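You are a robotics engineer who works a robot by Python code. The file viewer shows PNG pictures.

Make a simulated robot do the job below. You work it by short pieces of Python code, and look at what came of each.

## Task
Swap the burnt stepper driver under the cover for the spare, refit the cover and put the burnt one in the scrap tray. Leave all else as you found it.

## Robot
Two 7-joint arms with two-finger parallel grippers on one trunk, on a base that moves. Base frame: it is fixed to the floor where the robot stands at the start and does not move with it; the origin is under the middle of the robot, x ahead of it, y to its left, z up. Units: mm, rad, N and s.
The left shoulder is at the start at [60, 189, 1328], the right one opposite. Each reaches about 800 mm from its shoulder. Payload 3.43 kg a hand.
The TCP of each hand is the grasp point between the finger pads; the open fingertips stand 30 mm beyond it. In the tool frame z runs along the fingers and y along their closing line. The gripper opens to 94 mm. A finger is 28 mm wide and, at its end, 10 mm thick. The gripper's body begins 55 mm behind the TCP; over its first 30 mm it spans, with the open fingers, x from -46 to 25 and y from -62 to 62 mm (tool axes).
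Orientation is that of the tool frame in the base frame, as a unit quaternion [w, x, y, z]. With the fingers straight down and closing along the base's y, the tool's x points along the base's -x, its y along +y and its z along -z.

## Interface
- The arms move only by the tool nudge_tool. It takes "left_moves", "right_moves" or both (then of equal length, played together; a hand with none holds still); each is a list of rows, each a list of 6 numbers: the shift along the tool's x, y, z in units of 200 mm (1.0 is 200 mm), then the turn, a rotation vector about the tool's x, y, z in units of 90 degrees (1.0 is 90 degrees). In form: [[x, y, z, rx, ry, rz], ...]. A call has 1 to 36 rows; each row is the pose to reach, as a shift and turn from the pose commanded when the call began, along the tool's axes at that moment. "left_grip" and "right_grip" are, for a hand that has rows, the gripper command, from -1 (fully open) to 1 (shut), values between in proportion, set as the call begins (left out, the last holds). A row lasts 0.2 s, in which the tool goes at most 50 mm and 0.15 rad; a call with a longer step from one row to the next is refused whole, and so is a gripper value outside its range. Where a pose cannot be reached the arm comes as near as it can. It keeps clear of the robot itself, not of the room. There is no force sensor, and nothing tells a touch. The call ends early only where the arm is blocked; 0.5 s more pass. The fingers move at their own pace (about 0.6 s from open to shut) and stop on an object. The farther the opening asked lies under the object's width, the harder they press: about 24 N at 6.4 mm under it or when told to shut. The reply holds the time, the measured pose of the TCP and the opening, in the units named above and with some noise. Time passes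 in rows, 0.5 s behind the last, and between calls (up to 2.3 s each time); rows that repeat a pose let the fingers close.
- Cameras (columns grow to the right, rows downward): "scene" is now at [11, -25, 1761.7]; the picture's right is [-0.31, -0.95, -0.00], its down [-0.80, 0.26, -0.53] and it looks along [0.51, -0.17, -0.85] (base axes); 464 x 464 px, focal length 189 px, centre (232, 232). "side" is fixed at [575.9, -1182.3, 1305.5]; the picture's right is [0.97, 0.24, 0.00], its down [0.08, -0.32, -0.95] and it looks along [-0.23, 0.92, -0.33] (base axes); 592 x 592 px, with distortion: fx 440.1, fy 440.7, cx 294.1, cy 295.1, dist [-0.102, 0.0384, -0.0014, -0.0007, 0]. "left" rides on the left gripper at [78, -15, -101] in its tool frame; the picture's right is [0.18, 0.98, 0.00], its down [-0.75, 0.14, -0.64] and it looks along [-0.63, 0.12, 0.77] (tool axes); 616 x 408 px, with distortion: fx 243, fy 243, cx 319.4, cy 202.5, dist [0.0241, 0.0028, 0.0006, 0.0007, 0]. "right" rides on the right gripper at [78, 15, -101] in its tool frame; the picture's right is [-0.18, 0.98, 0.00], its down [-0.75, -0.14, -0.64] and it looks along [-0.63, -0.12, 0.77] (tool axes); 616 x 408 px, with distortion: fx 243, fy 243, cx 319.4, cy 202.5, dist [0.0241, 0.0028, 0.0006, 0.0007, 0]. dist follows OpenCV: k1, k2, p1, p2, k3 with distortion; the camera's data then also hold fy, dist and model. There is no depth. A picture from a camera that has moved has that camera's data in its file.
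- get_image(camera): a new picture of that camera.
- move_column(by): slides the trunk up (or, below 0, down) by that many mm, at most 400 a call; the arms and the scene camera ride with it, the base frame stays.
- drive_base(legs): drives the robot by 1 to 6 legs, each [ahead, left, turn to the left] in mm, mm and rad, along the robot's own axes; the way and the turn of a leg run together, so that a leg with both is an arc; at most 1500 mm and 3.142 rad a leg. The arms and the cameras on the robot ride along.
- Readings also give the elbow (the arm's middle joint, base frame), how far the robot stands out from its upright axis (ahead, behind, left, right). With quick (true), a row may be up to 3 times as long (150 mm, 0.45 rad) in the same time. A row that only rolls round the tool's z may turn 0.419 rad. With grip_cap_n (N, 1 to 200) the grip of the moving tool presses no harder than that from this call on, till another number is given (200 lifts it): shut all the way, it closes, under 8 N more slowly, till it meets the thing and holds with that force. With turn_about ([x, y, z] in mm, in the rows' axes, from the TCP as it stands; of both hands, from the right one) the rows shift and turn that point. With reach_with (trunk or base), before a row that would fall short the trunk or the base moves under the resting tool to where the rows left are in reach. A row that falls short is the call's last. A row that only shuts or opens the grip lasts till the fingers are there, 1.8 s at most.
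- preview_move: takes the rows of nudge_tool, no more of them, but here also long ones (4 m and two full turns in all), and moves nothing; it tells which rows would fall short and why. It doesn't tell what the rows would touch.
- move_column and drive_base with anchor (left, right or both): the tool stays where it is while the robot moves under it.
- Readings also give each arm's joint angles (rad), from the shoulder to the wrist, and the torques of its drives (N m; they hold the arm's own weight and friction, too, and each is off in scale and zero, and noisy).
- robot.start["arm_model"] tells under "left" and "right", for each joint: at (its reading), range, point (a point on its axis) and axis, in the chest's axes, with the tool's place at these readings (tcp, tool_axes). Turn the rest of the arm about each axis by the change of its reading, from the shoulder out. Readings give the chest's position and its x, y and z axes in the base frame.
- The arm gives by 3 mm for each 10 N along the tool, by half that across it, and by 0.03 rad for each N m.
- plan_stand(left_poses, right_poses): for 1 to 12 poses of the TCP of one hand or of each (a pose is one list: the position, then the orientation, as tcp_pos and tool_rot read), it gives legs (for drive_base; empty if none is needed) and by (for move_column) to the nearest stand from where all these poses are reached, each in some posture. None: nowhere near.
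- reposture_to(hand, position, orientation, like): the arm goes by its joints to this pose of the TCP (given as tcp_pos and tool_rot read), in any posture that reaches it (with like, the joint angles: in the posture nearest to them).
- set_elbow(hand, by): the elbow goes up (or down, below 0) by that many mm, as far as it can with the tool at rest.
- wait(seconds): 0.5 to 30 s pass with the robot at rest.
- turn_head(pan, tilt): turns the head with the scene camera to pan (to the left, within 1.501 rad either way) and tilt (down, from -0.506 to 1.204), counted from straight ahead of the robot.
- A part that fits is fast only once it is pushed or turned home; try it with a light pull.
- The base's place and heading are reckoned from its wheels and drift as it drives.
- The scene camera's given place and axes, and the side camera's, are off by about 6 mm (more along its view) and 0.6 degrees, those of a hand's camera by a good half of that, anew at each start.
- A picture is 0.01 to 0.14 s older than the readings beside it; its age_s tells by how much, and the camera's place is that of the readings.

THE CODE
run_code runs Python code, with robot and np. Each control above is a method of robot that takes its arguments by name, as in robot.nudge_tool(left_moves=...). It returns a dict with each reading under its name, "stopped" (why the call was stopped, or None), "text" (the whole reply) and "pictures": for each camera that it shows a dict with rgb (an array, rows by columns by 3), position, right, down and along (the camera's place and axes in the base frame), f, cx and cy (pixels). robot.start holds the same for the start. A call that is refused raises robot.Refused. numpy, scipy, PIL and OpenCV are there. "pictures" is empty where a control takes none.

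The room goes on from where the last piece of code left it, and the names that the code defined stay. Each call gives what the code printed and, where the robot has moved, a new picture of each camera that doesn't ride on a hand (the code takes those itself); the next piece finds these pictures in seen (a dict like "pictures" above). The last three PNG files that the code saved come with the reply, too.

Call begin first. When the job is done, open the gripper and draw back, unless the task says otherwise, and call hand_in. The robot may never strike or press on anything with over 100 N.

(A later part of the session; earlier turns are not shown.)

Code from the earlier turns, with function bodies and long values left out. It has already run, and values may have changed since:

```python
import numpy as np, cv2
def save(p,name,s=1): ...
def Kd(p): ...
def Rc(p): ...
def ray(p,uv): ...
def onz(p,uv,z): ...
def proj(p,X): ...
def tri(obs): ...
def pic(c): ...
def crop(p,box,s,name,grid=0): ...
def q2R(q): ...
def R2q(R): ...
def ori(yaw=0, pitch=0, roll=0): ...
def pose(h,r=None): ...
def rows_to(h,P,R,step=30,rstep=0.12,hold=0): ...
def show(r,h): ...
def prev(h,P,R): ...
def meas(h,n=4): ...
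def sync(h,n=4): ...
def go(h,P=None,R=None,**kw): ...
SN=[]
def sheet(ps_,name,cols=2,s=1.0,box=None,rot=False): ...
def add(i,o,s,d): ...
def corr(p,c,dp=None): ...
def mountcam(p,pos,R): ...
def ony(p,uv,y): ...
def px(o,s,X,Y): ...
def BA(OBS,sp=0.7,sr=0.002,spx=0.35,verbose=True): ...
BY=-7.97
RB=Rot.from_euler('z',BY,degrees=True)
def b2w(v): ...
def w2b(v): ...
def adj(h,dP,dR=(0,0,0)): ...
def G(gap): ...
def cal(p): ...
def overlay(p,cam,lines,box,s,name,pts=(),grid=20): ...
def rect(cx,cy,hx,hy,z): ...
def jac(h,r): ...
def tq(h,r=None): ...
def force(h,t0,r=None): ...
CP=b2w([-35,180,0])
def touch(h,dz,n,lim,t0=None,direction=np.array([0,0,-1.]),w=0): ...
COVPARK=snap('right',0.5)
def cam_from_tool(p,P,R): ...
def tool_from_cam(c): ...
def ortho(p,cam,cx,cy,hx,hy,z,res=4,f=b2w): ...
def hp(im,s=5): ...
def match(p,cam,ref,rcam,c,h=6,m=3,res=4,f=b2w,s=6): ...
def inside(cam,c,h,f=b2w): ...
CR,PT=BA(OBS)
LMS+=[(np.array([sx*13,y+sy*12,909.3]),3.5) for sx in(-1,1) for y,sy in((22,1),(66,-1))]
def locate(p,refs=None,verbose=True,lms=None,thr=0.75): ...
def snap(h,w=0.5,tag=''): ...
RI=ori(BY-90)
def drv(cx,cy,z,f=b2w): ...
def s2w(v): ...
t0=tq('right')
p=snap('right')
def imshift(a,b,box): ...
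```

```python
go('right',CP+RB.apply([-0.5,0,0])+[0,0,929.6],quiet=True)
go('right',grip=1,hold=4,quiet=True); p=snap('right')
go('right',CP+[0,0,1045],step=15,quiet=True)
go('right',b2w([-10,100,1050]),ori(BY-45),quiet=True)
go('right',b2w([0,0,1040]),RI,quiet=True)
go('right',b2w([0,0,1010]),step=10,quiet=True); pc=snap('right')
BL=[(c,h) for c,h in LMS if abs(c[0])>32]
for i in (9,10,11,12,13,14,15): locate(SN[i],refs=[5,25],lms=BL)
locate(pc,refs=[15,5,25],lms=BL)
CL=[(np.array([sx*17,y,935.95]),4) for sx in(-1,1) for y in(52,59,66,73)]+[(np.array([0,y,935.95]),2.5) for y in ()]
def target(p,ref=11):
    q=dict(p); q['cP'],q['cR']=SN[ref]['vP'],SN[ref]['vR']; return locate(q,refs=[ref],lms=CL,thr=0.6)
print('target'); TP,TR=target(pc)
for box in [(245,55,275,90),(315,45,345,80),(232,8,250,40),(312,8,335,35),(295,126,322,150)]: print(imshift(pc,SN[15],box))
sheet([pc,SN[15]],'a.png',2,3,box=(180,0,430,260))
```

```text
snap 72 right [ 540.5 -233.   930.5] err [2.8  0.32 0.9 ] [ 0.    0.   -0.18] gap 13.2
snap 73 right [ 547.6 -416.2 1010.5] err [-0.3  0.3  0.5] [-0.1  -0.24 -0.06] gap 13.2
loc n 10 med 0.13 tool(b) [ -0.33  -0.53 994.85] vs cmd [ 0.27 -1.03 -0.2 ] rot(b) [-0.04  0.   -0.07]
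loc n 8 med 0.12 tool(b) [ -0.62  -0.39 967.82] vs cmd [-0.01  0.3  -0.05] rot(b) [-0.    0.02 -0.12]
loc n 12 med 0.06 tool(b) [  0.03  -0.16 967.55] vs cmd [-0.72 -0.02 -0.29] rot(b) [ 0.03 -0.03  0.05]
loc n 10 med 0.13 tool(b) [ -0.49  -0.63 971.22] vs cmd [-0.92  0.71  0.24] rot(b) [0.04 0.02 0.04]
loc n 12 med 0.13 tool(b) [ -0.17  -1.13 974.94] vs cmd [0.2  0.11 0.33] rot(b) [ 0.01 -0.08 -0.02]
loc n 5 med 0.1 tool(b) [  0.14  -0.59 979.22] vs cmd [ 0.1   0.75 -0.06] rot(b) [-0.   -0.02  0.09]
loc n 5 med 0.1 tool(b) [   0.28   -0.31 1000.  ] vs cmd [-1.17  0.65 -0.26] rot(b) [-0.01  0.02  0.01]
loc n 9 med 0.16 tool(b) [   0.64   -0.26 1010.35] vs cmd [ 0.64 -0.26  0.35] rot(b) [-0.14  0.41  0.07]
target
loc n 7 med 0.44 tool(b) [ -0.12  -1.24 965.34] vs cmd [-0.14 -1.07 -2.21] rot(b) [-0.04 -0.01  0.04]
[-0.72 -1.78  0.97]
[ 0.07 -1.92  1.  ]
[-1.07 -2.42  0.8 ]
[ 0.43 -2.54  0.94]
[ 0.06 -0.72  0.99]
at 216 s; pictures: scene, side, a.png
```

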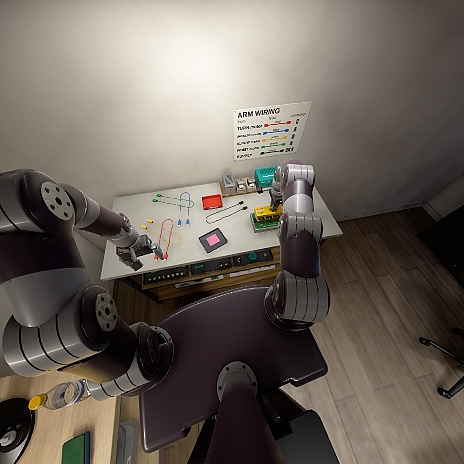

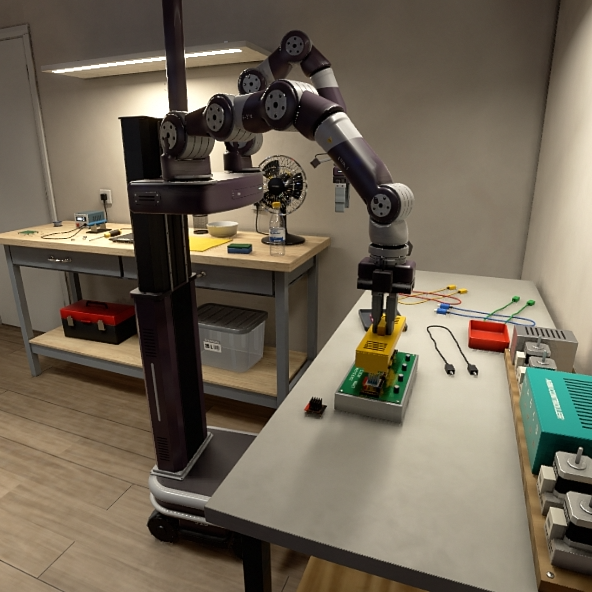

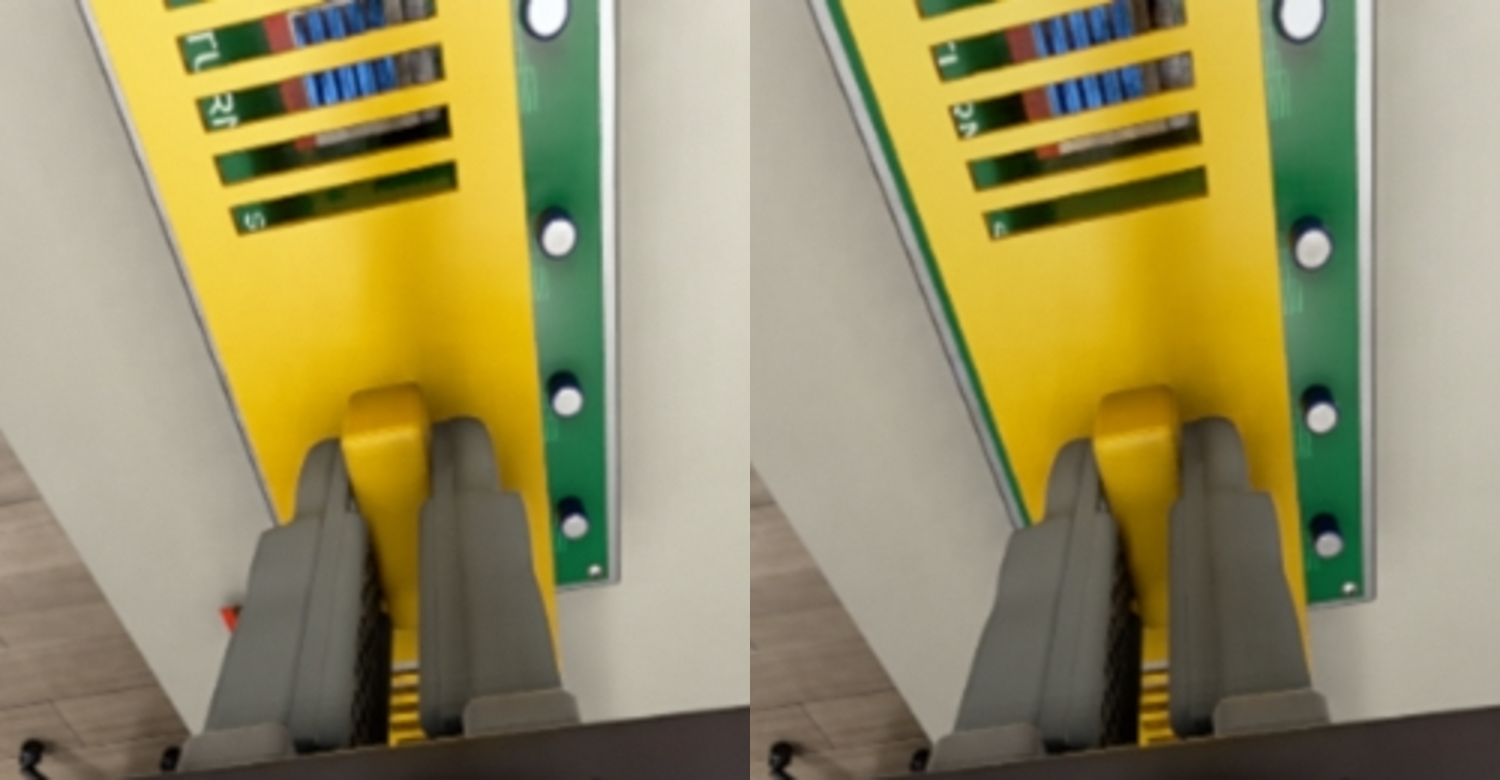

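```python
aim=np.array([-0.4,-0.7])
go('right',b2w([*aim,985]),step=8,quiet=True); p=snap('right'); locate(p,refs=[14,13,11,25],lms=BL)
print('target'); target(p,14)
go('right',b2w([*aim,976]),step=4,quiet=True); p=snap('right'); locate(p,refs=[13,14,11,25],lms=BL); t0=tq('right')
print('target'); target(p,13); print(w2b(SN[13]['vP']))
pd=pic('side'); crop(pd,(335,330,425,420),9,'b.png',20)
sheet([p,SN[13]],'a.png',2,3,box=(180,0,430,260))
```

```text
snap 74 right [ 548.1 -417.9  985.2] err [ 0.69 -0.76  0.2 ] [-0.01 -0.16 -0.22] gap 13.2
loc n 8 med 0.18 tool(b) [ -0.01  -1.68 985.84] vs cmd [ 0.39 -0.98  0.84] rot(b) [ 0.03  0.1  -0.05]
target
loc n 5 med 0.08 tool(b) [  0.02  -1.64 978.02] vs cmd [-0.12 -1.05 -1.19] rot(b) [-0.02 -0.01 -0.03]
snap 75 right [ 546.7 -417.1  975.8] err [-0.71  0.04 -0.2 ] [-0.01 -0.16 -0.22] gap 13.2
loc n 21 med 0.16 tool(b) [  0.08  -2.08 975.58] vs cmd [ 0.48 -1.38 -0.42] rot(b) [-0.14 -0.08 -0.21]
target
loc n 6 med 0.09 tool(b) [ -0.11  -2.08 974.2 ] vs cmd [ 0.07 -0.95 -0.74] rot(b) [-0.01  0.01  0.06]
[ -0.17  -1.13 974.94]
at 219 s; pictures: scene, side, b.png, a.png
```

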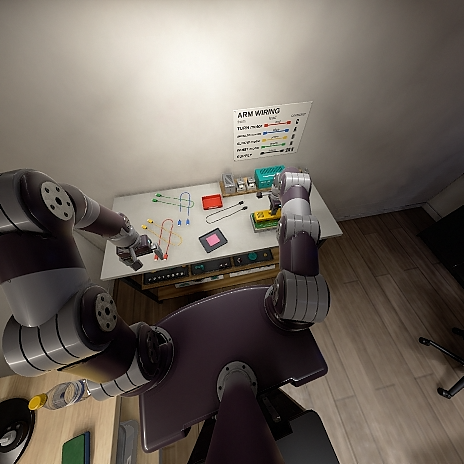

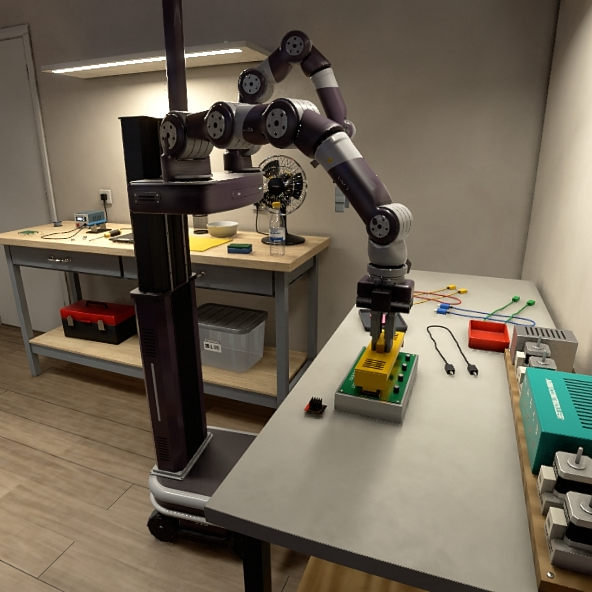

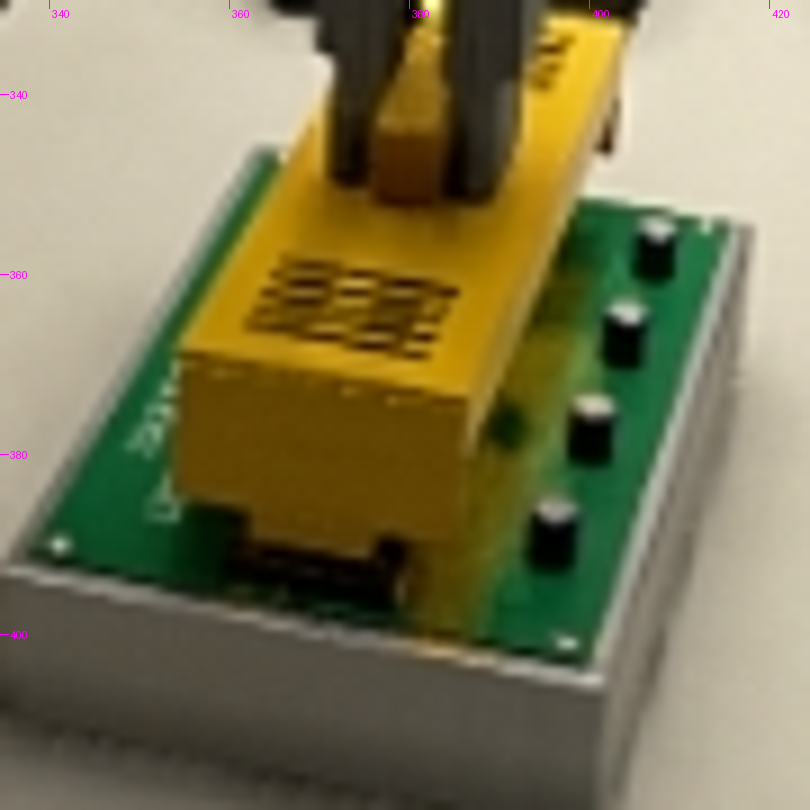

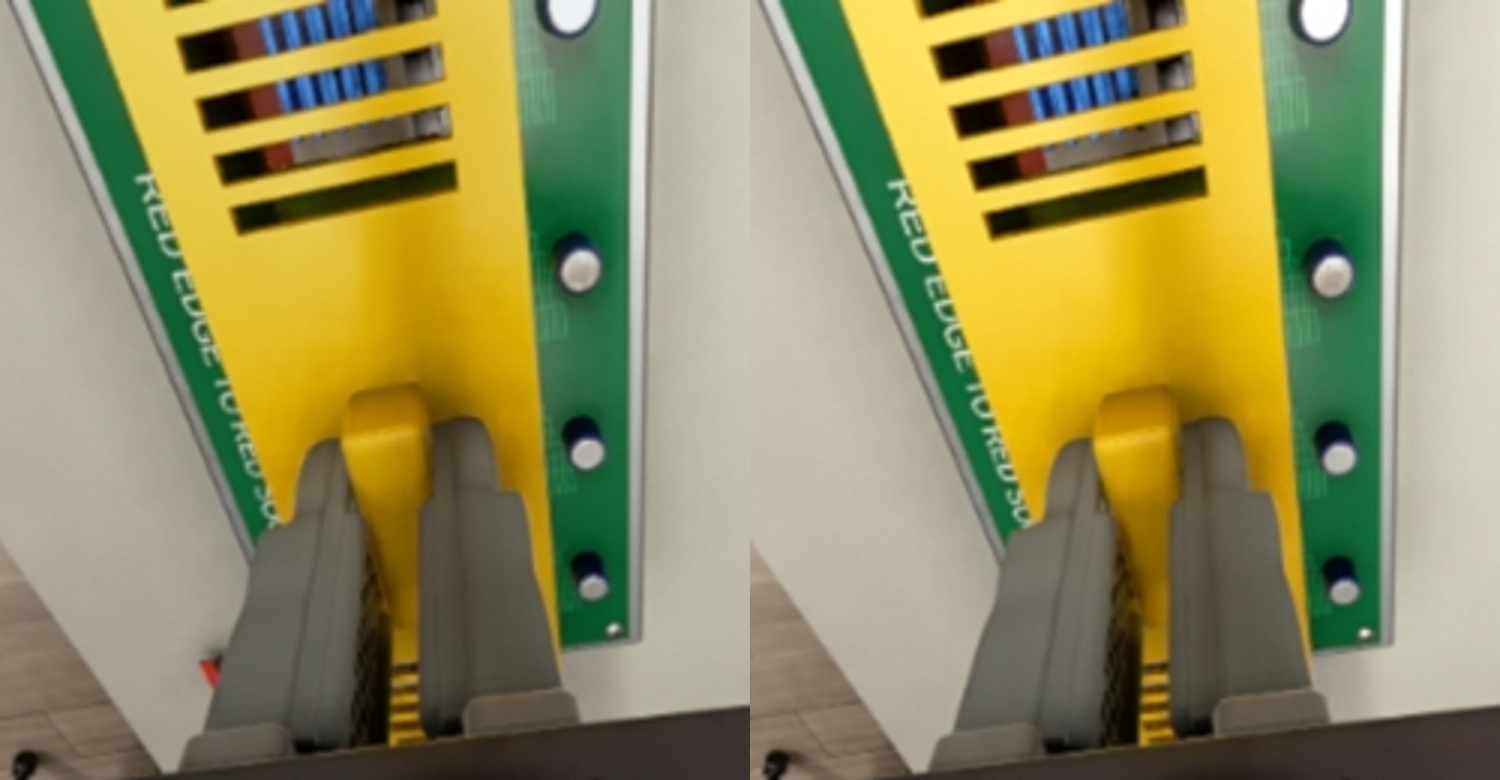

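```python
aim=np.array([-0.4,0.0])
for z in (974,972.5,971,969.5,968,966.5,965):
    go('right',b2w([*aim,z]),step=2,quiet=True); p=snap('right'); locate(p,refs=[11,13,25],lms=BL); F=force('right',t0); print('   z',z,'F',RB.inv().apply(F),tq('right')-t0)
    if np.linalg.norm(F)>4: break
pd=pic('side'); crop(pd,(335,330,425,420),9,'b.png',20)
sheet([p,SN[11]],'a.png',2,3,box=(180,0,430,260))
```

```text
snap 76 right [ 546.6 -417.1  974.5] err [-0.9  -0.66  0.5 ] [-0.01 -0.16 -0.31] gap 13.2
loc n 17 med 0.17 tool(b) [ -0.2   -0.85 973.57] vs cmd [ 0.2  -0.85 -0.43] rot(b) [-0.02 -0.19 -0.14]
   z 974 F [-0.02 -0.    0.06] [-0.03  0.03 -0.06 -0.03 -0.01  0.01  0.  ]
snap 77 right [ 547.4 -416.2  972.7] err [-0.1   0.24  0.2 ] [-0.01 -0.16 -0.06] gap 13.2
loc n 16 med 0.21 tool(b) [ -0.74  -1.21 971.92] vs cmd [-0.34 -1.21 -0.58] rot(b) [-0.05 -0.22 -0.1 ]
   z 972.5 F [-0.14  0.1  -0.08] [-0.02  0.07  0.11  0.1   0.01  0.03  0.01]
snap 78 right [ 546.6 -416.5  971.3] err [-0.9  -0.06  0.3 ] [ 0.15 -0.17 -0.06] gap 13.2
loc n 16 med 0.22 tool(b) [  0.34  -0.98 970.97] vs cmd [ 0.74 -0.98 -0.03] rot(b) [-0.16  0.   -0.2 ]
   z 971 F [ 0.2   0.05 -0.24] [-0.04 -0.01  0.    0.09  0.02 -0.05  0.02]
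snap 79 right [ 547.4 -417.   969. ] err [-0.1  -0.56 -0.5 ] [-0.1  -0.24 -0.22] gap 13.2
loc n 19 med 0.17 tool(b) [  0.3   -0.95 968.51] vs cmd [ 0.7  -0.95 -0.99] rot(b) [-0.24 -0.03 -0.23]
   z 969.5 F [ 0.01 -0.05  0.14] [ 0.01 -0.19 -0.02  0.05 -0.01 -0.02 -0.01]
snap 80 right [ 549.5 -416.6  968.1] err [ 2.   -0.16  0.1 ] [-0.01 -0.16 -0.22] gap 13.2
loc n 24 med 0.27 tool(b) [ -0.2   -0.99 967.2 ] vs cmd [ 0.2  -0.99 -0.8 ] rot(b) [ 0.04 -0.38 -0.23]
   z 968 F [ 0.06 -0.03  0.05] [-0.03 -0.09 -0.04  0.   -0.01 -0.02  0.  ]
snap 81 right [ 548.1 -417.4  966.4] err [ 0.6  -0.96 -0.1 ] [-0.01 -0.16 -0.06] gap 13.2
loc n 23 med 0.24 tool(b) [  0.07  -0.97 966.24] vs cmd [ 0.47 -0.97 -0.26] rot(b) [-0.1  -0.09 -0.14]
   z 966.5 F [-2.06 -0.39 -1.49] [ 0.66  0.88  1.53  1.47 -0.11  0.3   0.02]
snap 82 right [ 548.1 -417.4  966.4] err [ 0.6  -0.96  1.4 ] [-0.01 -0.16 -0.06] gap 13.2
loc n 23 med 0.24 tool(b) [  0.03  -0.98 966.23] vs cmd [ 0.43 -0.98  1.23] rot(b) [-0.09 -0.13 -0.14]
   z 965 F [-1.48  1.74 -3.51] [-0.47  2.13  2.31  1.8   0.22  0.34  0.03]
at 226 s; pictures: scene, side, b.png, a.png
```

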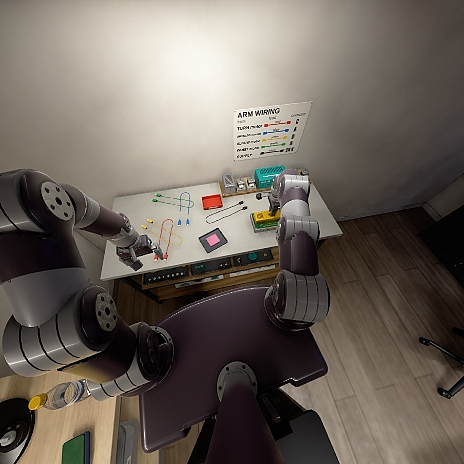

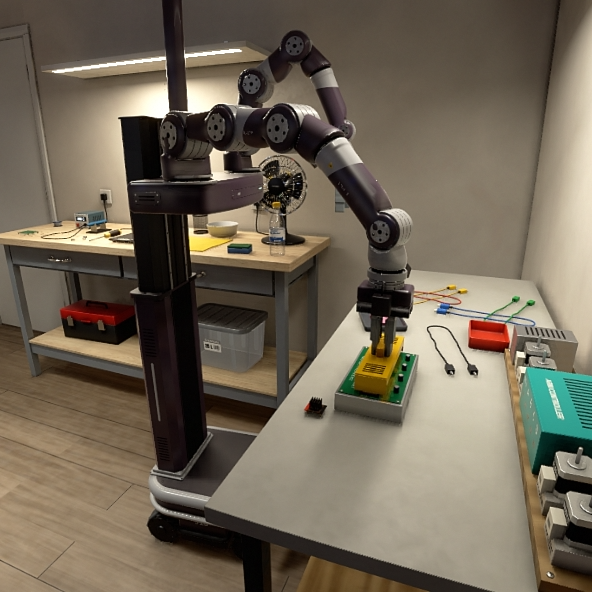

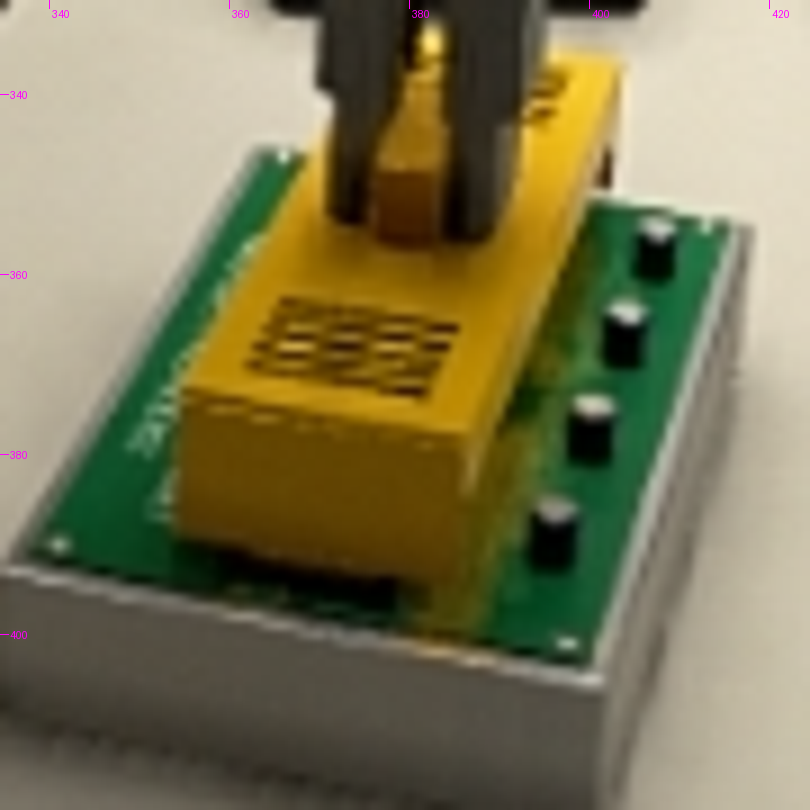

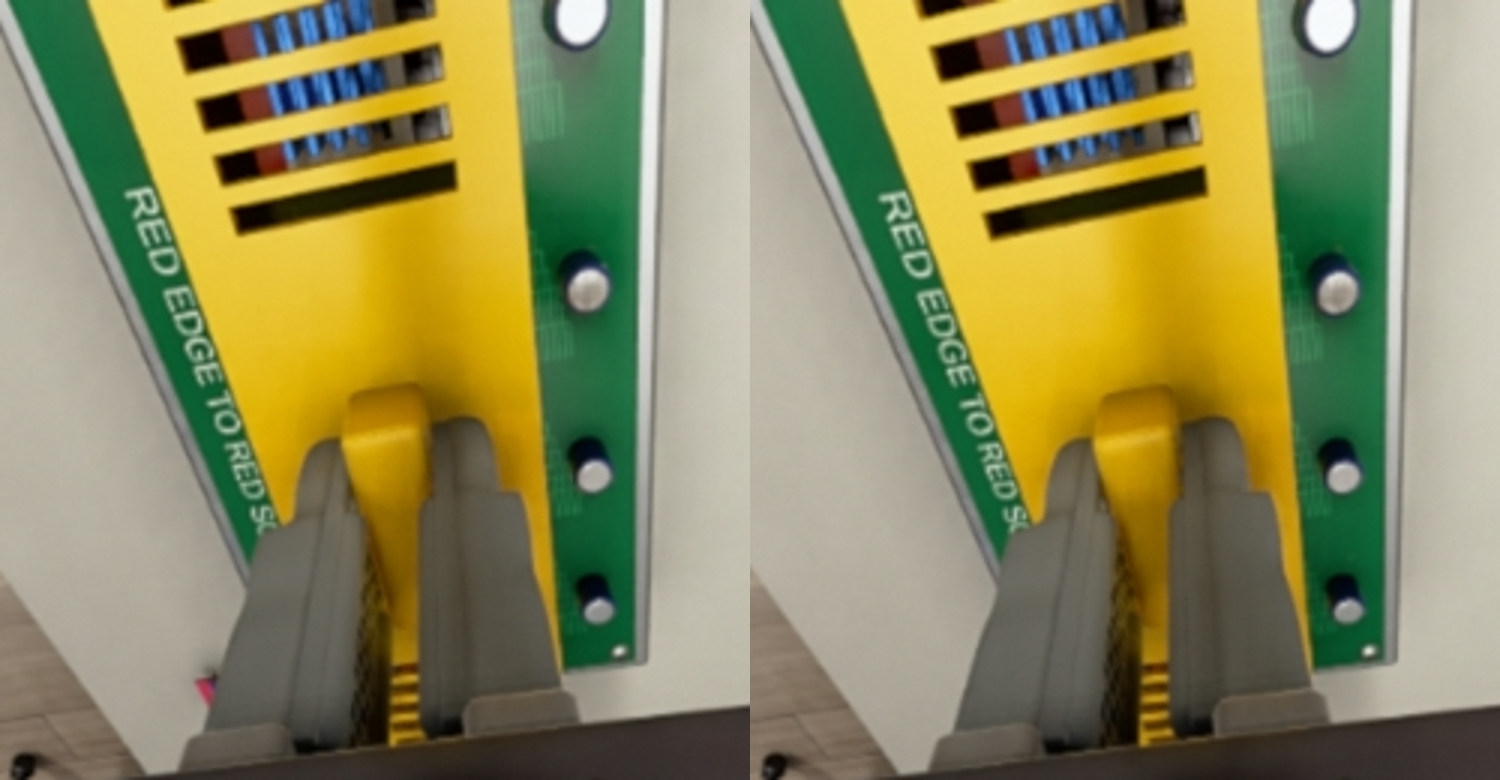

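```python
for z in (963,961,959.5,963,966,967.3):
    go('right',b2w([*aim,z]),step=2,quiet=True); p=snap('right'); locate(p,refs=[11,13,25],lms=BL); F=force('right',t0); print('   z',z,'F',RB.inv().apply(F))
```

```text
snap 83 right [ 548.1 -417.4  966.4] err [ 0.6  -0.96  3.4 ] [-0.01 -0.16 -0.06] gap 13.2
loc n 17 med 0.41 tool(b) [  0.04  -1.28 965.77] vs cmd [ 0.44 -1.28  2.77] rot(b) [ 0.07 -0.07 -0.12]
   z 963 F [-0.57 -0.14 -7.4 ]
snap 84 right [ 548.1 -417.4  966.4] err [ 0.6  -0.96  5.4 ] [ 0.06 -0.25 -0.06] gap 13.2
loc n 12 med 0.31 tool(b) [ -0.18  -3.15 962.7 ] vs cmd [ 0.22 -3.15  1.7 ] rot(b) [ 1.45  0.21 -0.1 ]
   z 961 F [  1.     2.29 -10.87]
snap 85 right [ 548.1 -417.4  966.4] err [ 0.6  -0.96  6.9 ] [ 0.06 -0.25 -0.06] gap 13.2
loc n 9 med 0.35 tool(b) [ -0.16  -4.46 959.97] vs cmd [ 0.24 -4.46  0.47] rot(b) [2.69 0.4  0.06]
   z 959.5 F [  1.41   2.14 -14.07]
snap 86 right [ 548.1 -417.4  966.4] err [ 0.6  -0.96  3.4 ] [ 0.06 -0.25 -0.06] gap 13.2
loc n 15 med 0.29 tool(b) [  0.09  -1.24 965.9 ] vs cmd [ 0.49 -1.24  2.9 ] rot(b) [ 0.06 -0.12 -0.12]
   z 963 F [-0.52 -0.19 -6.97]
snap 87 right [ 548.1 -417.4  966.4] err [ 0.6  -0.96  0.4 ] [ 0.06 -0.25 -0.06] gap 13.2
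loc n 23 med 0.18 tool(b) [  0.05  -1.   966.26] vs cmd [ 0.45 -1.    0.26] rot(b) [-0.07 -0.19 -0.16]
   z 966 F [-2.47 -1.03 -1.24]
snap 88 right [ 548.  -417.4  966.4] err [ 0.5  -0.96 -0.9 ] [ 0.06 -0.25 -0.06] gap 13.2
loc n 22 med 0.23 tool(b) [  0.11  -0.99 966.27] vs cmd [ 0.51 -0.99 -1.03] rot(b) [-0.08 -0.13 -0.17]
   z 967.3 F [-2.91 -1.33  0.66]
at 232 s; pictures: scene, side
```

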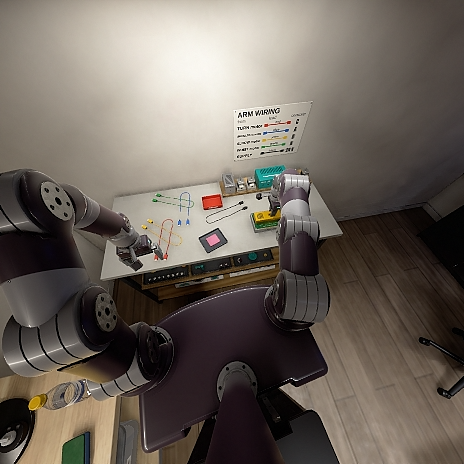

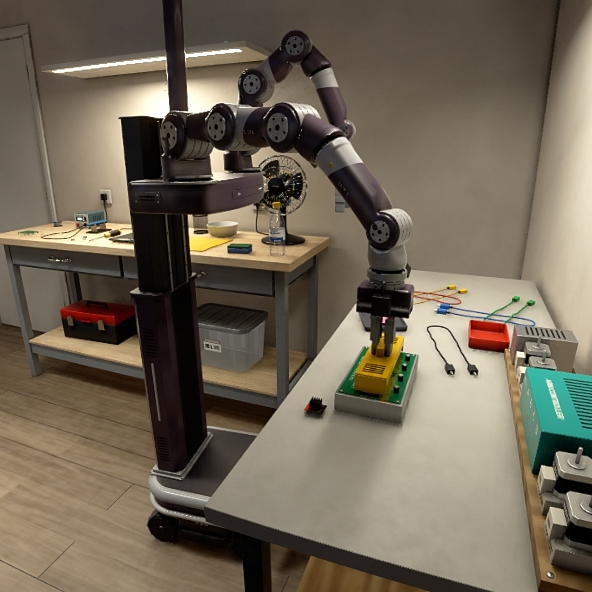

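```python
for z in (968.1,):
    go('right',b2w([-0.1,0,z]),step=2,quiet=True); p=snap('right'); locate(p,refs=[11,13,25],lms=BL); F=force('right',t0); print('   z',z,'F',RB.inv().apply(F))
for z in (964,961,966):
    go('right',b2w([-0.2,0,z]),step=2,quiet=True); p=snap('right'); F=force('right',t0); print('   z',z,'F',RB.inv().apply(F))
go('right',grip=G(40),hold=3,quiet=True)
go('right',b2w([0,0,1010]),step=10,quiet=True); p=snap('right'); locate(p,refs=[5,25],lms=BL)
cv_=[PT[k] for k in PT if k[0] in 'WT' or k[:2] in('cF','cB') or k[0]=='k']
overlay(p,p['cam'],[],(190,0,430,260),4,'a.png',pts=cv_)
go('right',b2w([-50,-10,1020]),ori(BY),grip=-1,quiet=True)
go('right',b2w([-110,-10,985]),ori(BY,15),quiet=True); p=snap('right'); locate(p,refs=[0,21,20],lms=BL)
overlay(p,p['cam'],[],(200,100,480,270),5,'b.png',pts=cv_)
```

```text
snap 89 right [ 548.1 -417.4  966.4] err [ 0.3  -0.91 -1.7 ] [-0.01 -0.16 -0.06] gap 13.2
loc n 23 med 0.21 tool(b) [  0.08  -1.06 966.24] vs cmd [ 0.18 -1.06 -1.86] rot(b) [-0.06 -0.15 -0.16]
   z 968.1 F [1.01 0.93 3.36]
snap 90 right [ 548.1 -417.4  966.4] err [ 0.4  -0.93  2.4 ] [-0.01 -0.16 -0.06] gap 13.2
   z 964 F [ 2.67 -1.18 -4.26]
snap 91 right [ 548.1 -417.4  966.4] err [ 0.4  -0.93  5.4 ] [-0.01 -0.16 -0.06] gap 13.2
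   z 961 F [ 4.03 -0.29 -9.52]
snap 92 right [ 548.1 -417.4  966.4] err [ 0.4  -0.93  0.4 ] [-0.01 -0.16 -0.06] gap 13.2
   z 966 F [ 1.69 -1.26 -0.51]
snap 93 right [ 547.9 -416.2 1009.5] err [ 0.   0.3 -0.5] [ 0.08 -0.09 -0.06] gap 40.2
loc n 15 med 0.12 tool(b) [   0.07   -0.71 1009.82] vs cmd [ 0.07 -0.71 -0.18] rot(b) [-0.02 -0.04 -0.19]
snap 94 right [ 438.8 -411.   985.9] err [1.22 0.15 0.9 ] [-0.18  0.15 -0.27] gap 93.9
loc n 16 med 0.11 tool(b) [-109.48  -11.15  985.63] vs cmd [ 0.52 -1.15  0.63] rot(b) [ 0.    0.04 -0.2 ]
at 244 s; pictures: scene, side, a.png, b.png
```

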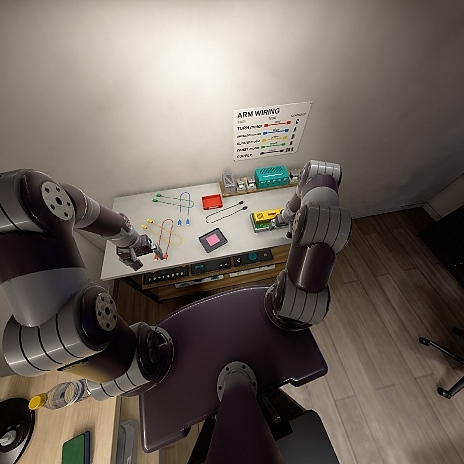

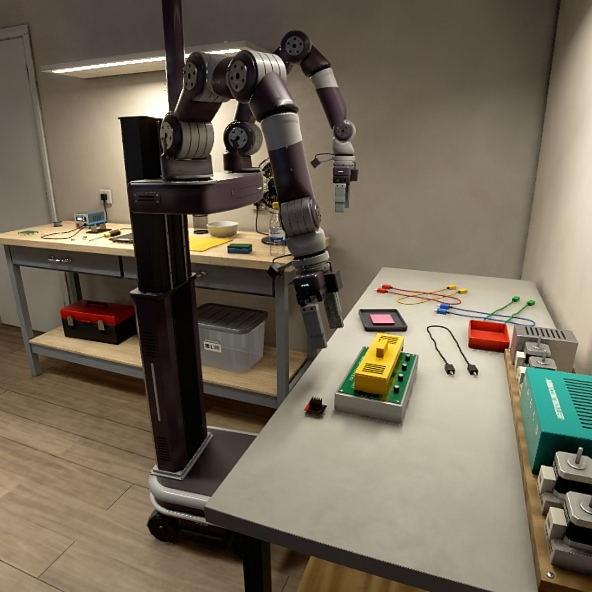

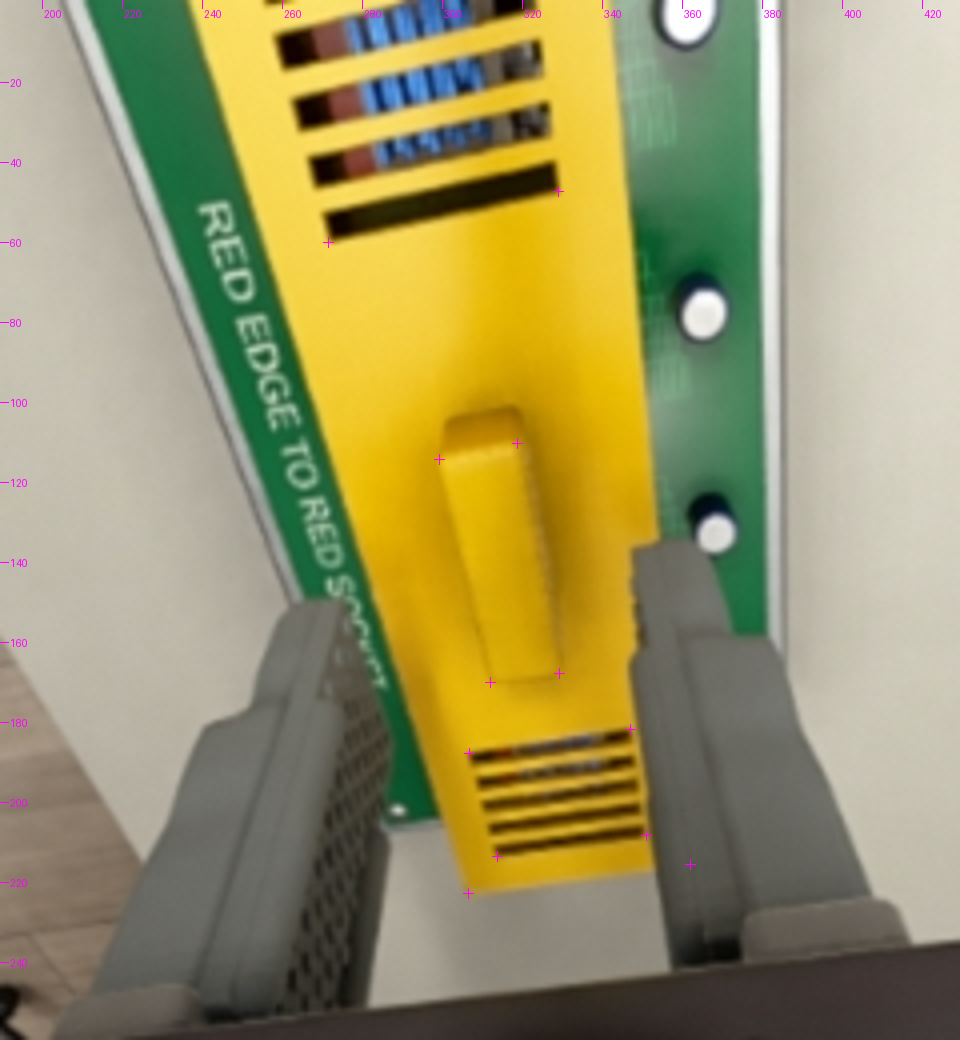

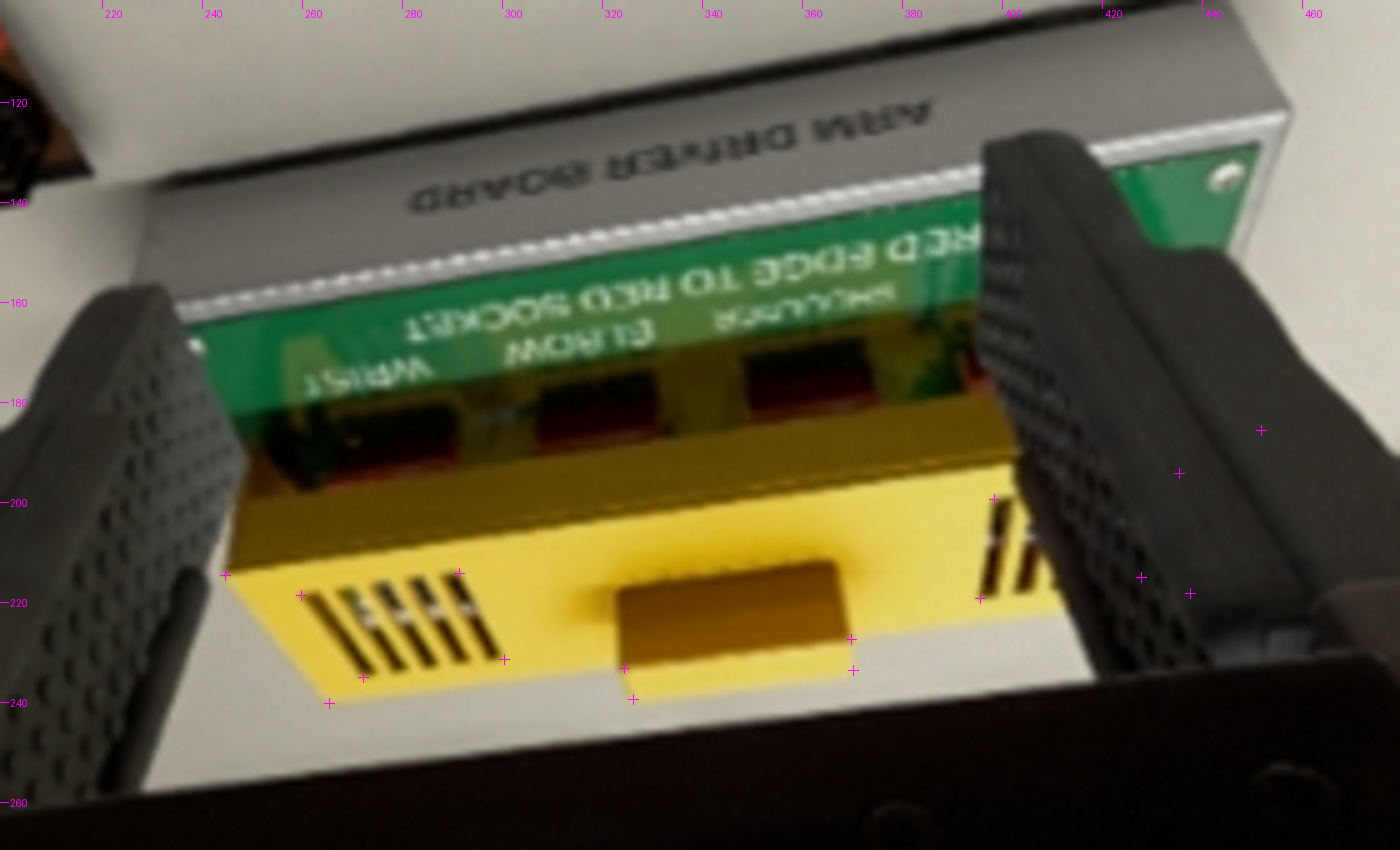

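```python
go('right',[480,-300,1050],ori(BY,15),quiet=True)
go('right',[690,-160,1030],ori(0,25),quiet=True); pt1=snap('right')
go('right',[720,-160,990],ori(0,35),quiet=True); pt2=snap('right')
crop(pt1,(200,60,460,260),5,'a.png',20); crop(pt2,(200,60,460,260),5,'b.png',20)
for pit in (25,35,45):
    print(pit); prev('right',[790,-156,905],ori(0,pit))
```

```text
snap 95 right [ 692.8 -160.4 1029.8] err [ 2.8 -0.4 -0.2] [ 0.02  0.29 -0.11] gap 93.9
snap 96 right [ 722.3 -162.1  989.6] err [ 2.3 -2.1 -0.4] [ 0.03  0.09 -0.11] gap 93.9
25
right hand would fall short: row 1, 2 (row 1: the arm is stretched; short by 34.0 mm and 0.052 rad; no clear posture reaches the last pose from here; it does with the base 100.0 mm ahead and 0.0 to the left and the trunk moved by -150.0; with reach_with the robot looks for a place from which the rows are in reach)
35
right hand would fall short: row 1, 2 (row 1: the arm is stretched; short by 29.0 mm and 0.0 rad; no clear posture reaches the last pose from here; it does with the base 100.0 mm ahead and 0.0 to the left and the trunk moved by -150.0; with reach_with the robot looks for a place from which the rows are in reach)
45
right hand would fall short: row 1, 2 (row 1: the arm is stretched; short by 22.0 mm and 0.035 rad; the last pose is in reach with the trunk moved by -200.0 mm; with reach_with the robot looks for a place from which the rows are in reach)
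at 250 s; pictures: scene, side, a.png, b.png
```

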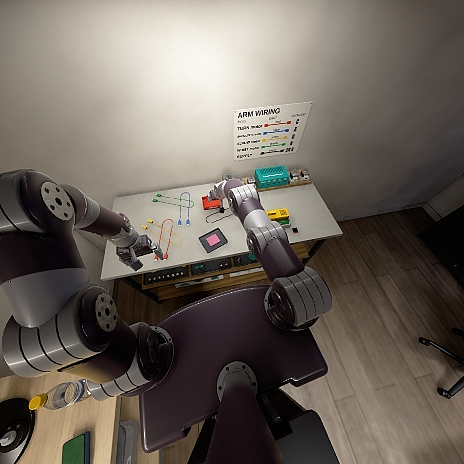

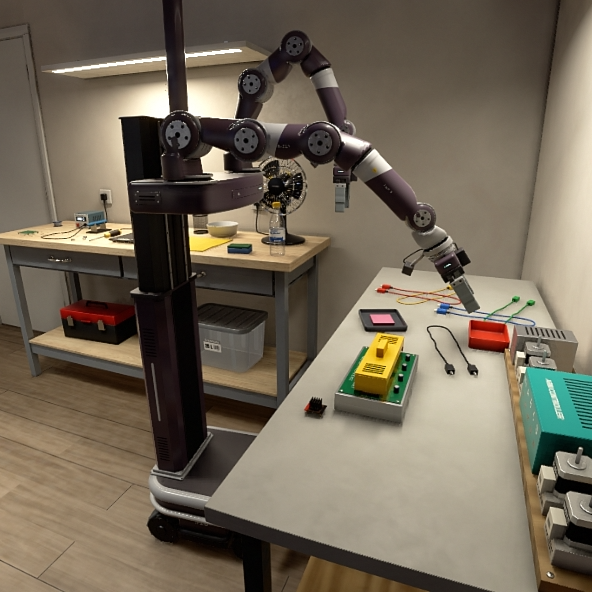

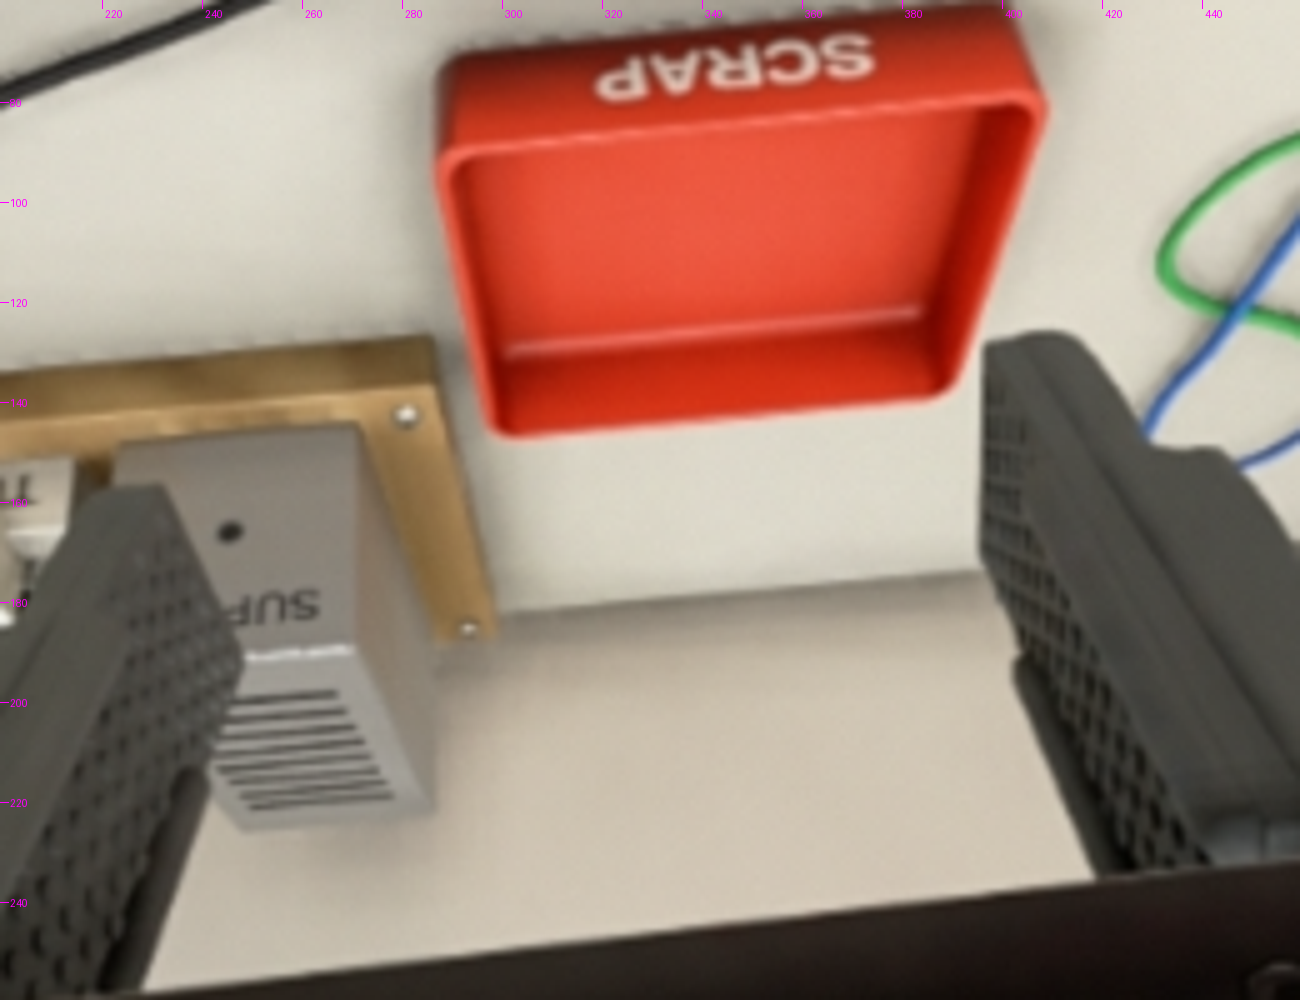

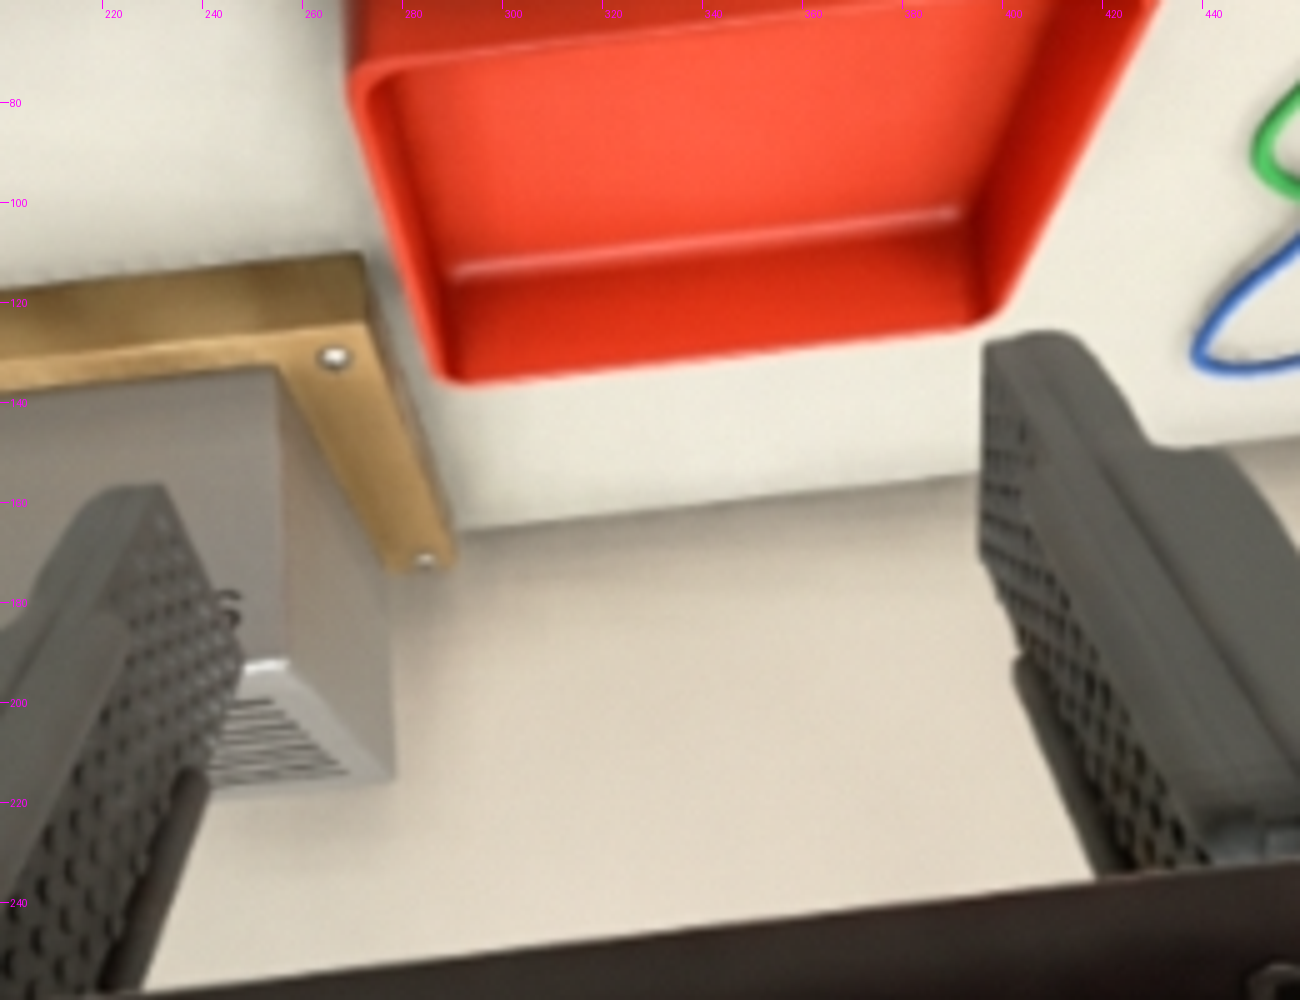

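```python
o=(200,60); c1=cal(pt1); c2=cal(pt2)
for k,a,b in [('back R',(492,440),(440,388)),('back L',(955,396),(1000,320)),('front R',(433,152),(343,72)),('floor back R',(503,355),(450,275)),('floor back L',(920,313),(962,213)),('screw',(406,414),(335,357))]:
    print(k,tri([(c1,px(o,5,*a)),(c2,px(o,5,*b))]))
for a in [(492,440),(955,396),(433,152),(1052,92)]: print(onz(c1,px(o,5,*a),890))
go('right',[520,-300,1060],ori(0,10),quiet=True)
go('right',[350,-430,1060],ori(90,0),quiet=True); pb1=snap('right'); save(pb1,'a.png',2)
go('left',[350,250,1100],ori(-90,0),quiet=True); pb2=snap('left'); save(pb2,'b.png',2)
```

```text
back R (array([ 823.87, -196.98,  891.5 ]), [0.8, 0.8])
back L (array([837.52, -81.19, 891.  ]), [0.4, 0.4])
front R (array([ 735.01, -185.87,  896.16]), [1.1, 1.1])
floor back R (array([ 820.31, -192.12,  868.08]), [0.9, 0.9])
floor back L (array([827.19, -86.97, 871.8 ]), [0.5, 0.5])
screw (array([ 818.97, -217.59,  883.02]), [1.1, 1.1])
[ 825.41 -198.14  890.  ]
[839.04 -81.25 890.  ]
[ 739.41 -188.14  890.  ]
[753.4  -72.06 890.  ]
snap 97 right [ 350.1 -430.1 1059.3] err [ 0.1 -0.1 -0.7] [-0.08 -0.08 -0.32] gap 93.9
snap 98 left [ 347.2  250.5 1099.8] err [-2.8  0.5 -0.2] [-0.16 -0.16 -0.  ] gap 93.9
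at 261 s; pictures: scene, side, a.png, b.png
```

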